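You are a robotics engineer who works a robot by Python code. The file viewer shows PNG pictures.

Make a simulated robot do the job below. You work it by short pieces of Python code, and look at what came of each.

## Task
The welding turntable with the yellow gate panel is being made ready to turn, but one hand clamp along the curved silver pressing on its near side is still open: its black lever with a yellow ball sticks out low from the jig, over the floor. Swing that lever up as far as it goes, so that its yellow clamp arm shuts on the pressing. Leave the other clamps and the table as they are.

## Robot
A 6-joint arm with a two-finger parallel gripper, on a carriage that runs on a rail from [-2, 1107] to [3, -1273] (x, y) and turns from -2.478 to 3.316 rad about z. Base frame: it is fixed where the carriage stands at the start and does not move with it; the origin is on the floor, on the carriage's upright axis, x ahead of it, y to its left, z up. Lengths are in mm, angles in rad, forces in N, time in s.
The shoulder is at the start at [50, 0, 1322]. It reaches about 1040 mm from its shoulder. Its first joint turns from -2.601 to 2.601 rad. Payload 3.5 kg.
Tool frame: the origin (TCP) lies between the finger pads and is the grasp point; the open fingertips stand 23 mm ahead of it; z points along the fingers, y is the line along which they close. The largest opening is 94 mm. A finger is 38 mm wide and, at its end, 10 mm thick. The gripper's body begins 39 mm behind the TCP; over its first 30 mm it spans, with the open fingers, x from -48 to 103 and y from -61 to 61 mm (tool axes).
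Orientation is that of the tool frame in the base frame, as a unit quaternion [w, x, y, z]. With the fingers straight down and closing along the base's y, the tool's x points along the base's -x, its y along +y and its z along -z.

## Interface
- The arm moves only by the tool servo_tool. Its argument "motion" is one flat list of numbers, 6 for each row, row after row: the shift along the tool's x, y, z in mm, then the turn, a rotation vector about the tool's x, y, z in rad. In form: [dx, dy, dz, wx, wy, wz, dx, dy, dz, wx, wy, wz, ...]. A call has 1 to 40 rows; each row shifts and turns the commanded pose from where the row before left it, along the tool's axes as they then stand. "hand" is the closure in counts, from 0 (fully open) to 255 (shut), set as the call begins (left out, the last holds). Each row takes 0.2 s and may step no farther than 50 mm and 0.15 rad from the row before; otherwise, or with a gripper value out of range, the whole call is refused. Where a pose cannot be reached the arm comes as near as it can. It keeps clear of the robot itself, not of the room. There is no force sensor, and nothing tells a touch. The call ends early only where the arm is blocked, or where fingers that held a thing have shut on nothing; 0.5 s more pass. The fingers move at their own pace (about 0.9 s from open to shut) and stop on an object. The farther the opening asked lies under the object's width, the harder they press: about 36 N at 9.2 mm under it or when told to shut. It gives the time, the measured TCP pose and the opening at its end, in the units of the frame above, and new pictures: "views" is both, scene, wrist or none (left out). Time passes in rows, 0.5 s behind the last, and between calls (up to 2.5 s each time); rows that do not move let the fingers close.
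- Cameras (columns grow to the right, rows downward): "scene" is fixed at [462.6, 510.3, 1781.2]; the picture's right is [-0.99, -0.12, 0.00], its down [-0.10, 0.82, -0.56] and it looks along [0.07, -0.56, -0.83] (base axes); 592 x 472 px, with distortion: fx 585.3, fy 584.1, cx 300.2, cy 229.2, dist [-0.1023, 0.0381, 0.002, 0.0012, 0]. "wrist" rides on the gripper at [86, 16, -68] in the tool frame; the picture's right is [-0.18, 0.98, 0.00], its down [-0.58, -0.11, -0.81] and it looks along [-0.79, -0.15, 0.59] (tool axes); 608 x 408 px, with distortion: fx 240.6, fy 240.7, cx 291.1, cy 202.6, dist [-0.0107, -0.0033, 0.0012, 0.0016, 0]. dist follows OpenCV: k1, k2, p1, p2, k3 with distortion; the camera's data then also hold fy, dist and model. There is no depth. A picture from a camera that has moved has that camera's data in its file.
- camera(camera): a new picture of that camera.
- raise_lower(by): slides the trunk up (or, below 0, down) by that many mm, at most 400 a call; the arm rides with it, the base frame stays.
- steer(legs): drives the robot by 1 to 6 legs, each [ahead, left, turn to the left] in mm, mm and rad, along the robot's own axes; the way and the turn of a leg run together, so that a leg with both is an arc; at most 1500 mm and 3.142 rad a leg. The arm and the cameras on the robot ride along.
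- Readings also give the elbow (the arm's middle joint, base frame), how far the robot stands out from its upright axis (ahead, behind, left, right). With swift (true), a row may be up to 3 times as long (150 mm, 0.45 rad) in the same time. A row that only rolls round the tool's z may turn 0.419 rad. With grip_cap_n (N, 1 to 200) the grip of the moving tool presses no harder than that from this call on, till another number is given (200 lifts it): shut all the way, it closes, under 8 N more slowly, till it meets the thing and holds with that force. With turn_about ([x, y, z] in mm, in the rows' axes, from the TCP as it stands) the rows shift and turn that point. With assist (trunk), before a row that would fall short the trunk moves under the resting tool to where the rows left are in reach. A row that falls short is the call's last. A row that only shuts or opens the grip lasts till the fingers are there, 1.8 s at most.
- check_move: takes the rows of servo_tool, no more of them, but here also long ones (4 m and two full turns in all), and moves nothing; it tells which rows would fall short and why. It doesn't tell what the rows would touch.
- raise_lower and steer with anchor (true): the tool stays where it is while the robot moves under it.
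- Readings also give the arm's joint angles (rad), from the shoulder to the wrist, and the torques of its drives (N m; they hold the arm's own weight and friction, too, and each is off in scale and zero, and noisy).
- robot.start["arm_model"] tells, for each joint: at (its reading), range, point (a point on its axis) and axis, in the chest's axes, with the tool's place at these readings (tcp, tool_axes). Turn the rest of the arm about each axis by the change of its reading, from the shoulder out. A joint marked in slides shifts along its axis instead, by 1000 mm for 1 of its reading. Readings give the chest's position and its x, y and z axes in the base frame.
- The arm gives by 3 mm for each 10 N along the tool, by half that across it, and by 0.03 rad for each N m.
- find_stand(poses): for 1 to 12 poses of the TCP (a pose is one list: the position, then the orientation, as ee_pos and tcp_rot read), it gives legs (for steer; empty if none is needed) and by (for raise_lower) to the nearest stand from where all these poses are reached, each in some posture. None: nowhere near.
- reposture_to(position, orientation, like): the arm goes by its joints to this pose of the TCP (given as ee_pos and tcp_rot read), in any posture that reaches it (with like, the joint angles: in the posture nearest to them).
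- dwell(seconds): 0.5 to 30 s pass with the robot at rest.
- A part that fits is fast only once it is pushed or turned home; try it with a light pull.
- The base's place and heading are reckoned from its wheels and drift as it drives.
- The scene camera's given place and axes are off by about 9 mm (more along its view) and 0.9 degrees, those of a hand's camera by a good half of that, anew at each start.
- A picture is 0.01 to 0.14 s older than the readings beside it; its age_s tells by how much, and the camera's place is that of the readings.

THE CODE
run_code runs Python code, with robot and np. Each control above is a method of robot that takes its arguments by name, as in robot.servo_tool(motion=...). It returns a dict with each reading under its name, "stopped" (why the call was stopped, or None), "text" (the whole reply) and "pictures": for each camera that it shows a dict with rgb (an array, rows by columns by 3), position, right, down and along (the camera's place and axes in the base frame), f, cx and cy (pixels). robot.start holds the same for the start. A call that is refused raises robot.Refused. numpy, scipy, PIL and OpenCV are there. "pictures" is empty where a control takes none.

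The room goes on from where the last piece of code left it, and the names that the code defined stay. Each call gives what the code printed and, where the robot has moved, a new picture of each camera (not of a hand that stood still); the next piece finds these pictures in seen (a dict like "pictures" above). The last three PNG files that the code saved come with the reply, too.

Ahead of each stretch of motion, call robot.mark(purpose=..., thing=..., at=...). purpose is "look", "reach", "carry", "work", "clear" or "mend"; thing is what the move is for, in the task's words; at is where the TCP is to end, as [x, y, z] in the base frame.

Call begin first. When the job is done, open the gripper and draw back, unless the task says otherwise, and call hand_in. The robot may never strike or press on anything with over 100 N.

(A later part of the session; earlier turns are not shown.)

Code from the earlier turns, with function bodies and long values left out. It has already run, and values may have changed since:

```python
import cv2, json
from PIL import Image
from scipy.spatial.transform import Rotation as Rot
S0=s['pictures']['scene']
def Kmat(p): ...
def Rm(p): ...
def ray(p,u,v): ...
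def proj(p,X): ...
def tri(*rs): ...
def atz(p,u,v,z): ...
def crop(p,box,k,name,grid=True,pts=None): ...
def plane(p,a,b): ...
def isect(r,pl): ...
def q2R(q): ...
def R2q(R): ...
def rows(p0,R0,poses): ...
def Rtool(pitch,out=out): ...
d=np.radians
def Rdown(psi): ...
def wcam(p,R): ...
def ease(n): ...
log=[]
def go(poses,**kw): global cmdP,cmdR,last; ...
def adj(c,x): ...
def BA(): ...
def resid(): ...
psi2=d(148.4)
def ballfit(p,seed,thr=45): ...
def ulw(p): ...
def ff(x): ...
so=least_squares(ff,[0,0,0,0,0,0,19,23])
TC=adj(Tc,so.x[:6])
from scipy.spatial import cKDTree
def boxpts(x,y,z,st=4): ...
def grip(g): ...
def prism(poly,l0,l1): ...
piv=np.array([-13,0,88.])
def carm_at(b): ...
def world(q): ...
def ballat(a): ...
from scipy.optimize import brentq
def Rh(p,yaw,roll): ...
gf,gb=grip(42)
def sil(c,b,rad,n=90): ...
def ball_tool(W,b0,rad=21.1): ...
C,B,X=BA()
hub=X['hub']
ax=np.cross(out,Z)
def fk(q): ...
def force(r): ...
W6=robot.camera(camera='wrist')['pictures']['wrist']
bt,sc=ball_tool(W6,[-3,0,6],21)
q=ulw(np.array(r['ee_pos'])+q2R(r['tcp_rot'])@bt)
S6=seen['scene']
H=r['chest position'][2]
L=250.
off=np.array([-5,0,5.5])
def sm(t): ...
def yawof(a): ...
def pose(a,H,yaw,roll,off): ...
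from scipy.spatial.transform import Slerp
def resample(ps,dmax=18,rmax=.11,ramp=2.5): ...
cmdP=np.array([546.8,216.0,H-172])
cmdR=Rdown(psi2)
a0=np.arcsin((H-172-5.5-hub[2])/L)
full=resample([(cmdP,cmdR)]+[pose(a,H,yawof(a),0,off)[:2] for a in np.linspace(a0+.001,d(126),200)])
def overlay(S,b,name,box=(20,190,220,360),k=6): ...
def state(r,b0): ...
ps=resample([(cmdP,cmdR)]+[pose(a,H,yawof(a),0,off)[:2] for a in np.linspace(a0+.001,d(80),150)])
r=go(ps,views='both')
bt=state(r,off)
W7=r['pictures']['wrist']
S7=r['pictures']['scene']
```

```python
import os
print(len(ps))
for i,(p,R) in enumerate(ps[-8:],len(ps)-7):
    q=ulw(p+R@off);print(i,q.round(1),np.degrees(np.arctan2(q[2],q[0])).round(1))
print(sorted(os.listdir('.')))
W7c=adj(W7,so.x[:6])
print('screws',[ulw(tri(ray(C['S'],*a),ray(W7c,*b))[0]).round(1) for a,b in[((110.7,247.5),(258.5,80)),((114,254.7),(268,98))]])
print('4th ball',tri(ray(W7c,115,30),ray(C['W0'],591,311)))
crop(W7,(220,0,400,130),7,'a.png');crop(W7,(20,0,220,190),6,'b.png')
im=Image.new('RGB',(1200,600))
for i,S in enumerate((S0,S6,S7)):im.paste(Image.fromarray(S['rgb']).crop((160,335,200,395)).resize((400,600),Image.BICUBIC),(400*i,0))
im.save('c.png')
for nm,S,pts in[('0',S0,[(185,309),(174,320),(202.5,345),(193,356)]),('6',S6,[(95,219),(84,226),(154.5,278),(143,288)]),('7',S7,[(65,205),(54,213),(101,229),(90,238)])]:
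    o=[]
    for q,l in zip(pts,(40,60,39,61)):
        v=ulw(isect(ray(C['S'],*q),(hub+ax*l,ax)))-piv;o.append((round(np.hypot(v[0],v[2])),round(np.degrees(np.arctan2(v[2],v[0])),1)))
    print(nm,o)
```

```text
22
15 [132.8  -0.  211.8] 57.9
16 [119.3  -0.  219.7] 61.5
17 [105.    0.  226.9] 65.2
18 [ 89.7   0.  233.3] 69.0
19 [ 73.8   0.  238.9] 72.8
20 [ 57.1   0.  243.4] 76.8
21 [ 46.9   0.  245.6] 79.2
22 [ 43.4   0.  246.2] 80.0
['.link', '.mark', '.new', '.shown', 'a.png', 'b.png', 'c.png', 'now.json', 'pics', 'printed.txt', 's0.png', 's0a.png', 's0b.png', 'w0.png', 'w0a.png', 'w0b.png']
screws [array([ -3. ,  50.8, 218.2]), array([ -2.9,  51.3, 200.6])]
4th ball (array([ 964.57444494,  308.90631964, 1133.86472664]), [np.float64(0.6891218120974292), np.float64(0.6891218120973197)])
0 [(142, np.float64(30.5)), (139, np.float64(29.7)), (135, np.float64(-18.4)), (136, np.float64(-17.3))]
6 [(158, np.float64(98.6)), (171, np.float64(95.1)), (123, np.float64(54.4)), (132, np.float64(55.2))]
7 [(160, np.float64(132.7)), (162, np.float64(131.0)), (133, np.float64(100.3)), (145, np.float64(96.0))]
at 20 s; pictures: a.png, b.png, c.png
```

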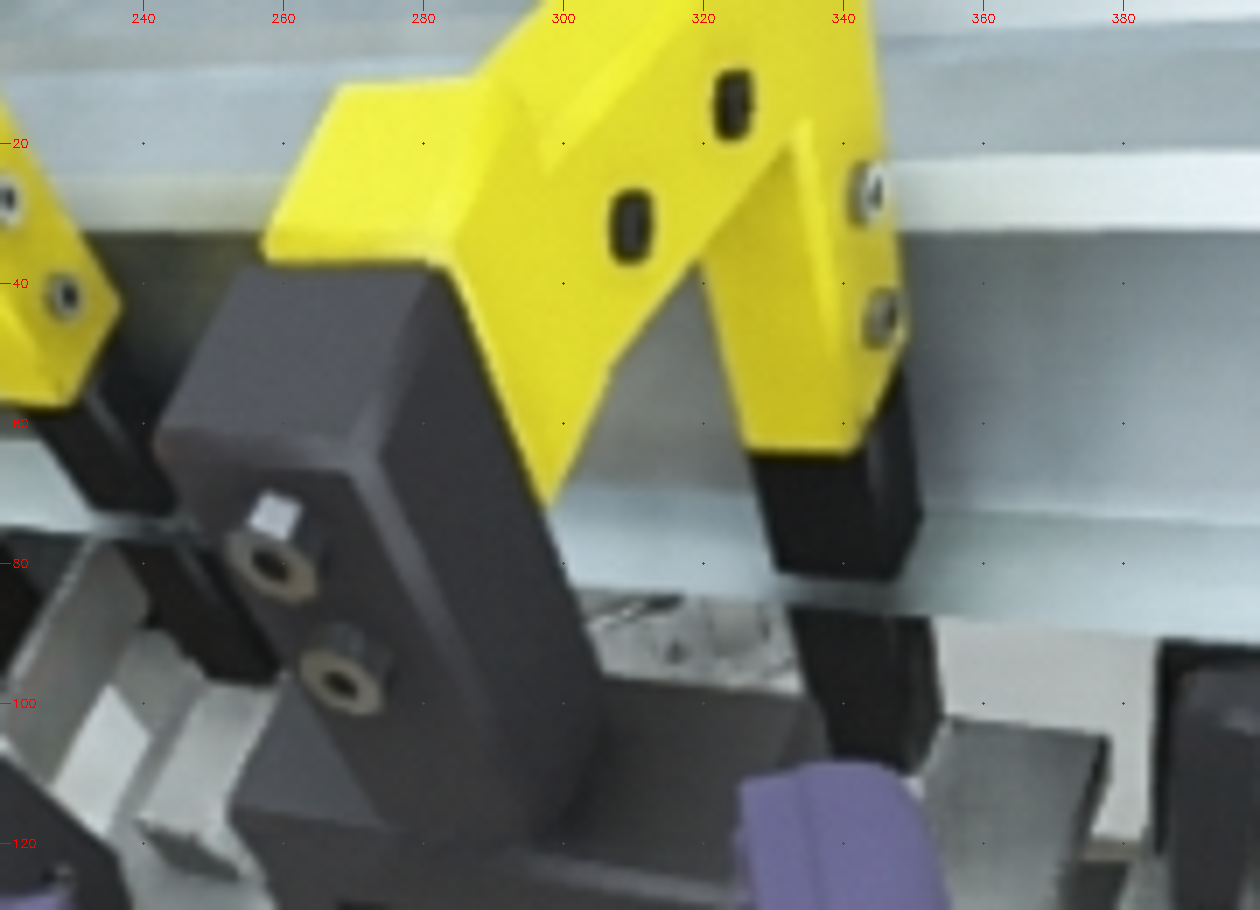

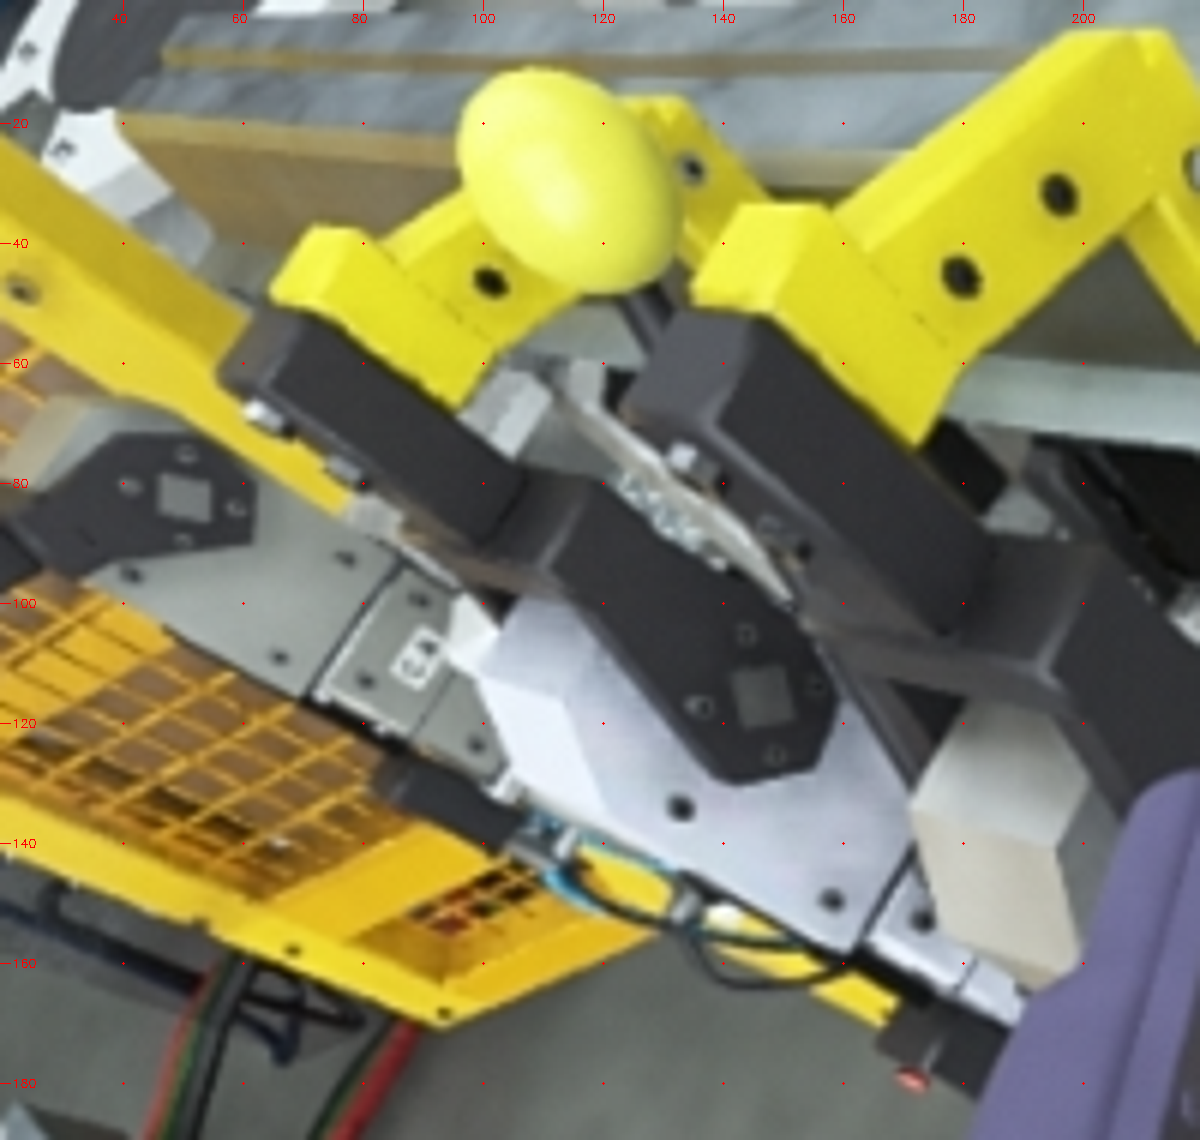

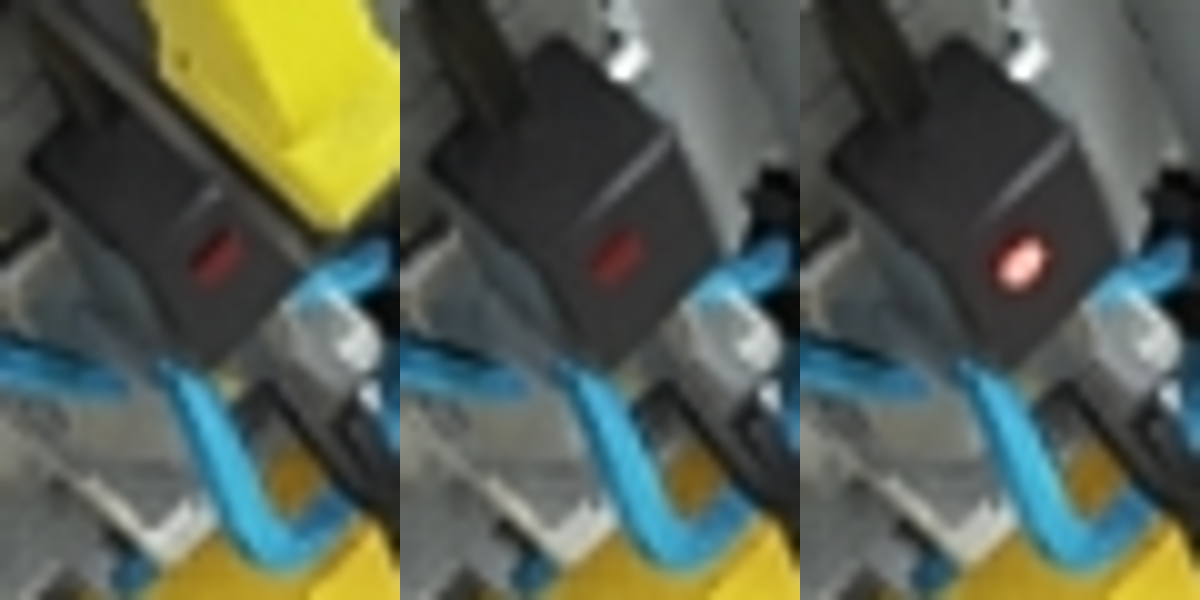

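```python
off=np.array([-6.5,0,3.])
cmdP,cmdR,_=pose(d(72.5),H,d(25),0,off)
ps=[pose(d(72.5+x),H,d(25),0,off)[:2] for x in(.5,1.1,1.7,2.2,2.5)]
print(robot.check_move(motion=rows(cmdP,cmdR,ps))['text'])
r7=r
robot.mark(purpose='work',thing='black lever of the open clamp',at=[float(v) for v in (np.array(r['ee_pos'])+ps[-1][0]-cmdP).round()])
r=go(ps,views='both');bt=state(r,off);W8=r['pictures']['wrist'];S8=r['pictures']['scene']
im=Image.new('RGB',(1080,1440))
for i,S in enumerate((S7,S8)):im.paste(Image.fromarray(S['rgb']).crop((40,195,220,315)).resize((1080,720),Image.BICUBIC),(0,720*i))
im.save('c.png')
```

```text
every row is in reach
clock: 21.3
ee_pos: [674.3, 128.4, 1176.0]
tcp_rot: [-0.016, 0.795, -0.094, 0.599]
grip_width: 41.4
joint angles: [-0.297, 0.0, 0.042, 0.042, -0.913, -0.48, -2.026]
joint torques: [11.24, -0.03, 18.33, 18.25, -3.28, 2.5, 0.06]
elbow: [417.6, 112.3, 1225.7]
joints allow a turn about the tool's z of: [5.061, -0.873]
trunk travel left (down, up): [-750.0, 220.0]
robot x, y, heading: [-0.6, -0.8, -0.004]
stands out: [707.0, 287.0, 1317.0, 1483.0]
chest position: [-1.4, 1.1, 1224.5]
chest axes: [[1.0, 0.0007, 0.0004], [-0.0007, 1.0, -0.0016], [-0.0004, 0.0016, 1.0]]
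ball in tool [-9.7 -1.7  3.8] 0.3 ulw [ 75.4  -5.8 237.3] r 248.9 angle 72.4 F (array([-26.6,   0.9,  37.3]), array([-0.02,  0.01, -0.13])) tang 36.6 rad 27.5 lag [ 9.6 -7.7 -1.2]
at 21 s; pictures: scene, wrist, c.png
```

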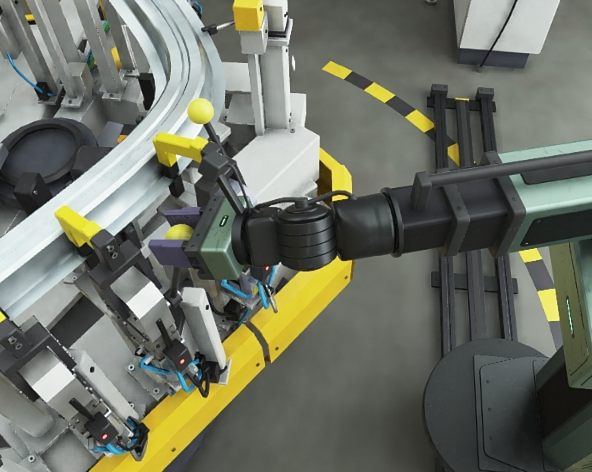

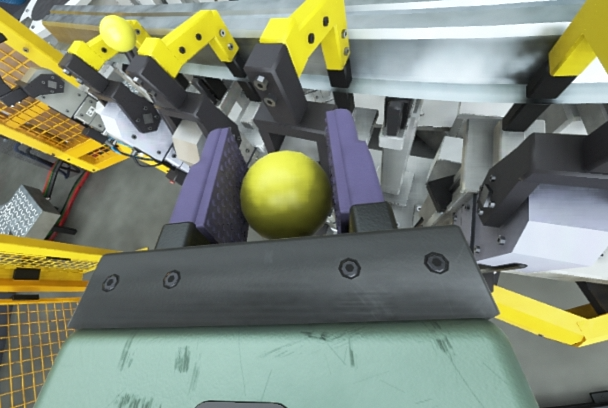

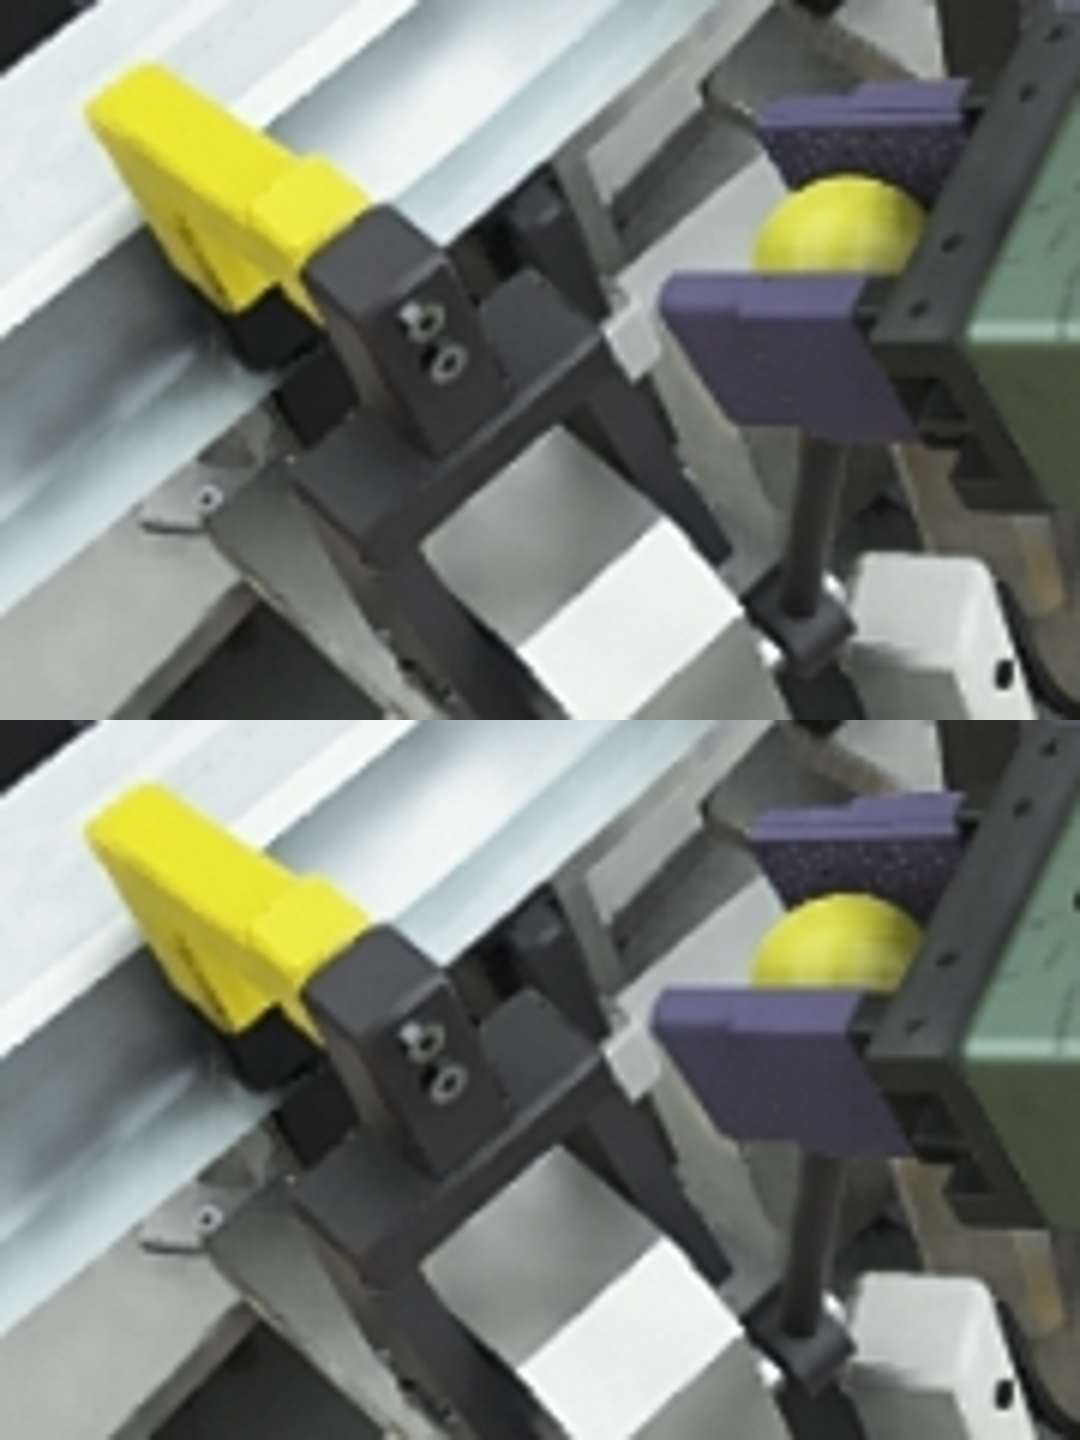

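```python
Pend=np.array(r7['ee_pos'])+[-155,146,0]
robot.mark(purpose='clear',thing='black lever of the clamp',at=[float(v) for v in Pend.round()])
r=go([pose(d(72.5+x),H,d(25),0,off)[:2] for x in(1.4,.5,.4,.4,.4)],hand=0)
if r['grip_width']>70 and not r['stopped']:
    t=np.linspace(0,1,80)[:,None];cp=np.array([[0,0,0],[-90,6,0],[-80,60,0],[-155,146,0.]])
    bz=(1-t)**3*cp[0]+3*(1-t)**2*t*cp[1]+3*(1-t)*t*t*cp[2]+t**3*cp[3]
    Pm=np.array(r['ee_pos']);Rq=q2R(r['tcp_rot']);bw=np.array(r7['ee_pos'])+q2R(r7['tcp_rot'])@off;G=np.vstack(grip(r['grip_width']))@Rq.T
    clr=min(np.linalg.norm(Pm+b+G-bw,axis=1).min() for b in bz)-21
    ps=resample([(cmdP+b,cmdR) for b in bz],dmax=28);ck=robot.check_move(motion=rows(cmdP,cmdR,ps))['text'];print(clr,ck)
    if clr>8 and ck.startswith('every'):
        r=go(ps,views='both');S9=r['pictures']['scene']
        crop(S9,(30,180,250,390),5,'a.png')
```

```text
clock: 22.5
ee_pos: [675.8, 127.5, 1174.4]
tcp_rot: [-0.016, 0.797, -0.1, 0.595]
grip_width: 93.8
joint angles: [-0.3, 0.0, 0.042, 0.042, -0.901, -0.489, -2.028]
joint torques: [-0.27, -0.02, -0.15, -0.04, -0.43, 0.59, 0.03]
elbow: [416.2, 116.4, 1225.8]
joints allow a turn about the tool's z of: [5.061, -0.873]
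trunk travel left (down, up): [-750.0, 220.0]
robot x, y, heading: [-0.6, -0.9, -0.004]
stands out: [711.0, 287.0, 1318.0, 1483.0]
chest position: [0.2, 0.6, 1225.9]
chest axes: [[1.0, -0.0001, 0.0], [0.0001, 1.0, 0.0], [0.0, 0.0, 1.0]]
19.777198755407426 every row is in reach
clock: 25.2
ee_pos: [524.7, 273.5, 1174.4]
tcp_rot: [-0.016, 0.798, -0.1, 0.594]
grip_width: 93.8
joint angles: [-0.75, 0.0, 0.012, 0.012, -1.183, -0.885, -1.672]
joint torques: [-0.36, -0.03, 0.25, 0.17, -0.75, 0.27, -0.04]
elbow: [289.6, 222.1, 1225.3]
joints allow a turn about the tool's z of: [4.538, -1.222]
trunk travel left (down, up): [-750.0, 220.0]
robot x, y, heading: [-0.6, -0.9, -0.004]
stands out: [559.0, 287.0, 1318.0, 1483.0]
chest position: [0.2, 0.6, 1225.9]
chest axes: [[1.0, 0.0, 0.0], [0.0, 1.0, 0.0], [0.0, 0.0, 1.0]]
at 25 s; pictures: scene, wrist, a.png
```

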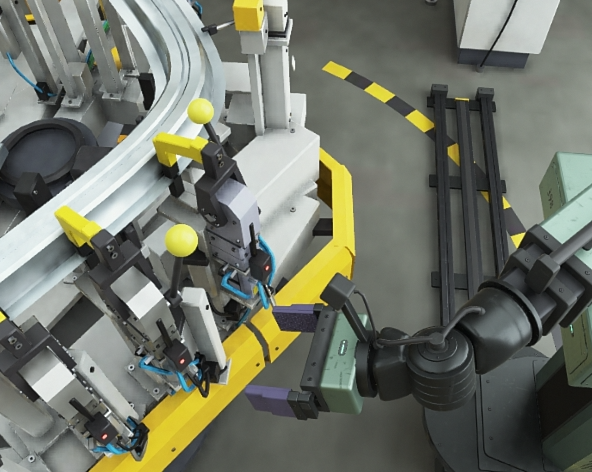

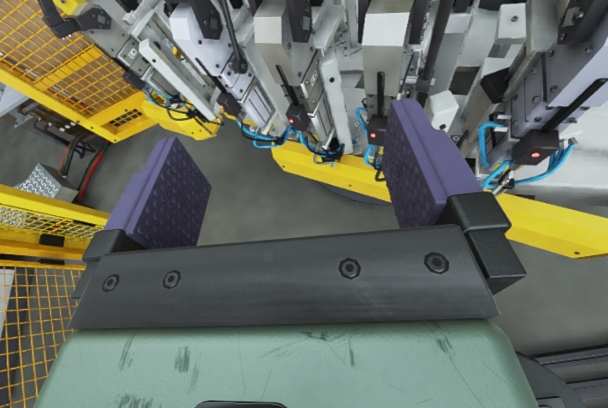

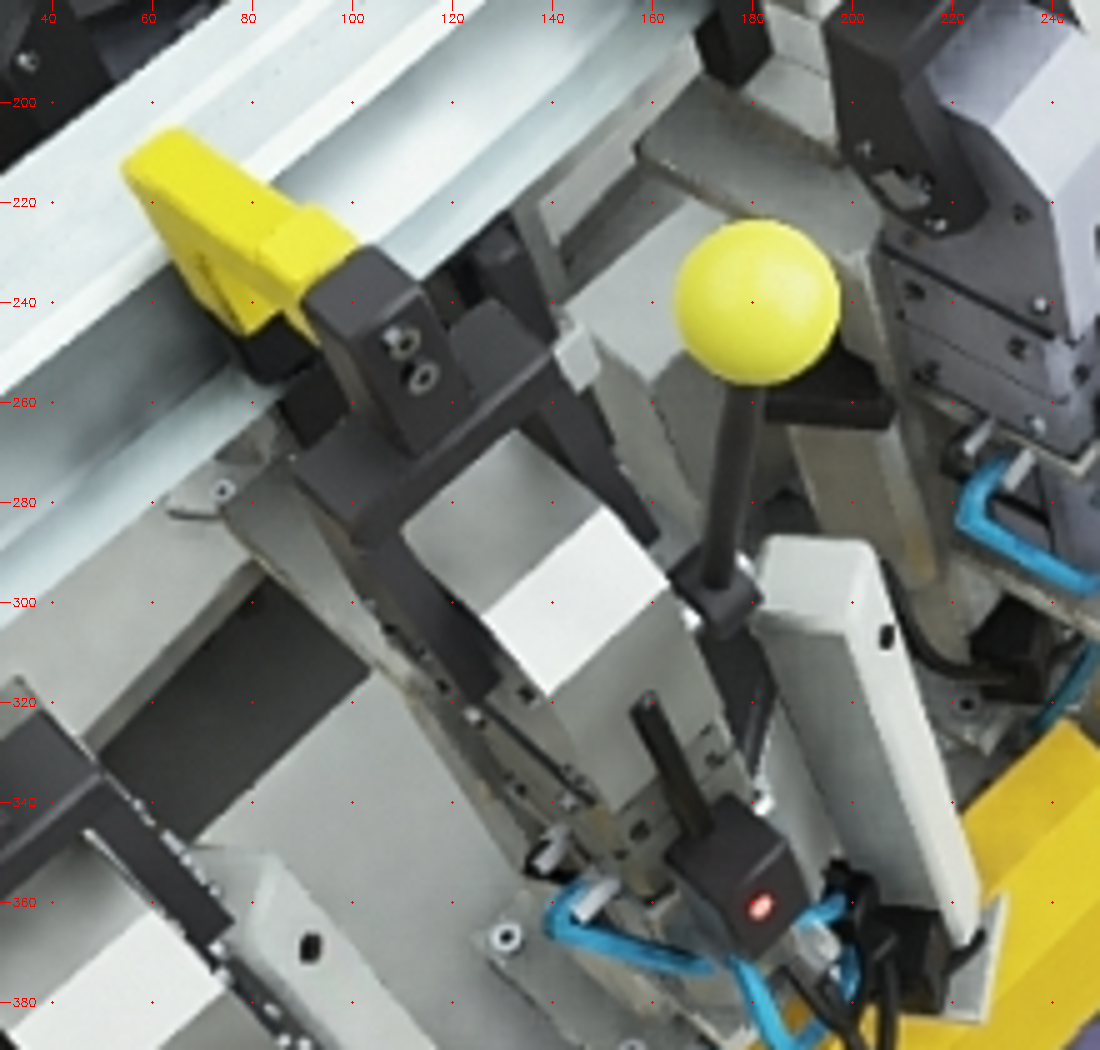

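```python
robot.dwell(seconds=2);S10=robot.camera(camera='scene')['pictures']['scene']
def bpx(S,seed): return proj(S,S['position']+100*ballfit(S,seed)[0])[0].round(1)
print('lever',[bpx(S,(180,233)) for S in(S7,S8,S9,S10)]);print('neighbour',[bpx(S,(200,110)) for S in(S0,S10)])
g=lambda S,b:cv2.cvtColor(S['rgb'],cv2.COLOR_RGB2GRAY)[b[1]:b[3],b[0]:b[2]].astype(np.float32)
print('table',cv2.phaseCorrelate(g(S0,(0,340,128,468)),g(S10,(0,340,128,468))),'clamp arm',cv2.phaseCorrelate(g(S8,(45,195,141,291)),g(S10,(45,195,141,291))))
```

```text
lever [array([180. , 238.2]), array([179.7, 237.6]), array([181.1, 240. ]), array([181.1, 240. ])]
neighbour [array([200.1, 110.8]), array([200.1, 110.9])]
table ((-0.028049805374351422, -0.04406656442149881), 0.9750772386905737) clamp arm ((-0.02597212071185595, -0.003344689613967944), 0.9948300801010596)
at 27 s; pictures: scene, wrist
```

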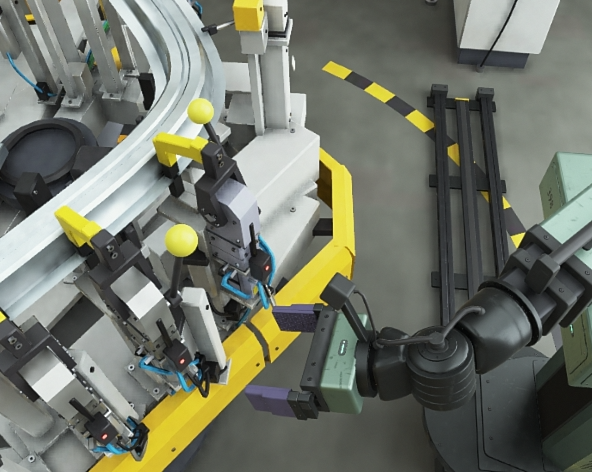

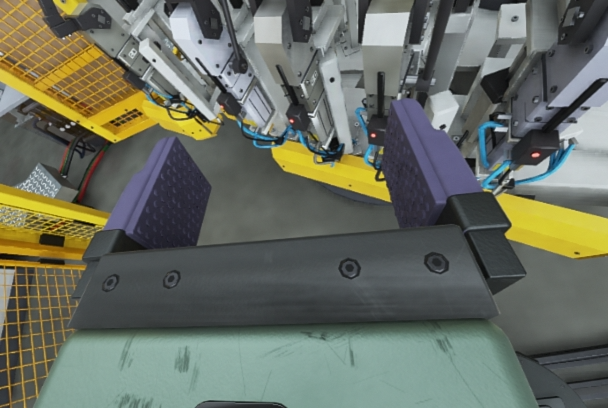

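```python
for nm,S in(('at stop',S7),('pressed',S8),('released',S10)):
    a=S['rgb'].astype(float);y=(a[...,0]+a[...,1])/2-a[...,2]
    print(nm,'top edge',[int(218+np.argmax(y[218:240,u]>55)) for u in(168,172,176,181,186,190)],'left edge',[int(158+np.argmax(y[v,158:180]>55)) for v in(230,234,237)])
```

```text
at stop top edge [231, 227, 225, 224, 225, 228] left edge [169, 166, 166]
pressed top edge [230, 226, 225, 224, 225, 229] left edge [168, 166, 165]
released top edge [230, 227, 225, 224, 225, 227] left edge [168, 166, 165]
at 27 s; pictures: none, as the robot has not moved
```

Request:
hand_in()

```text
Handed in.
```

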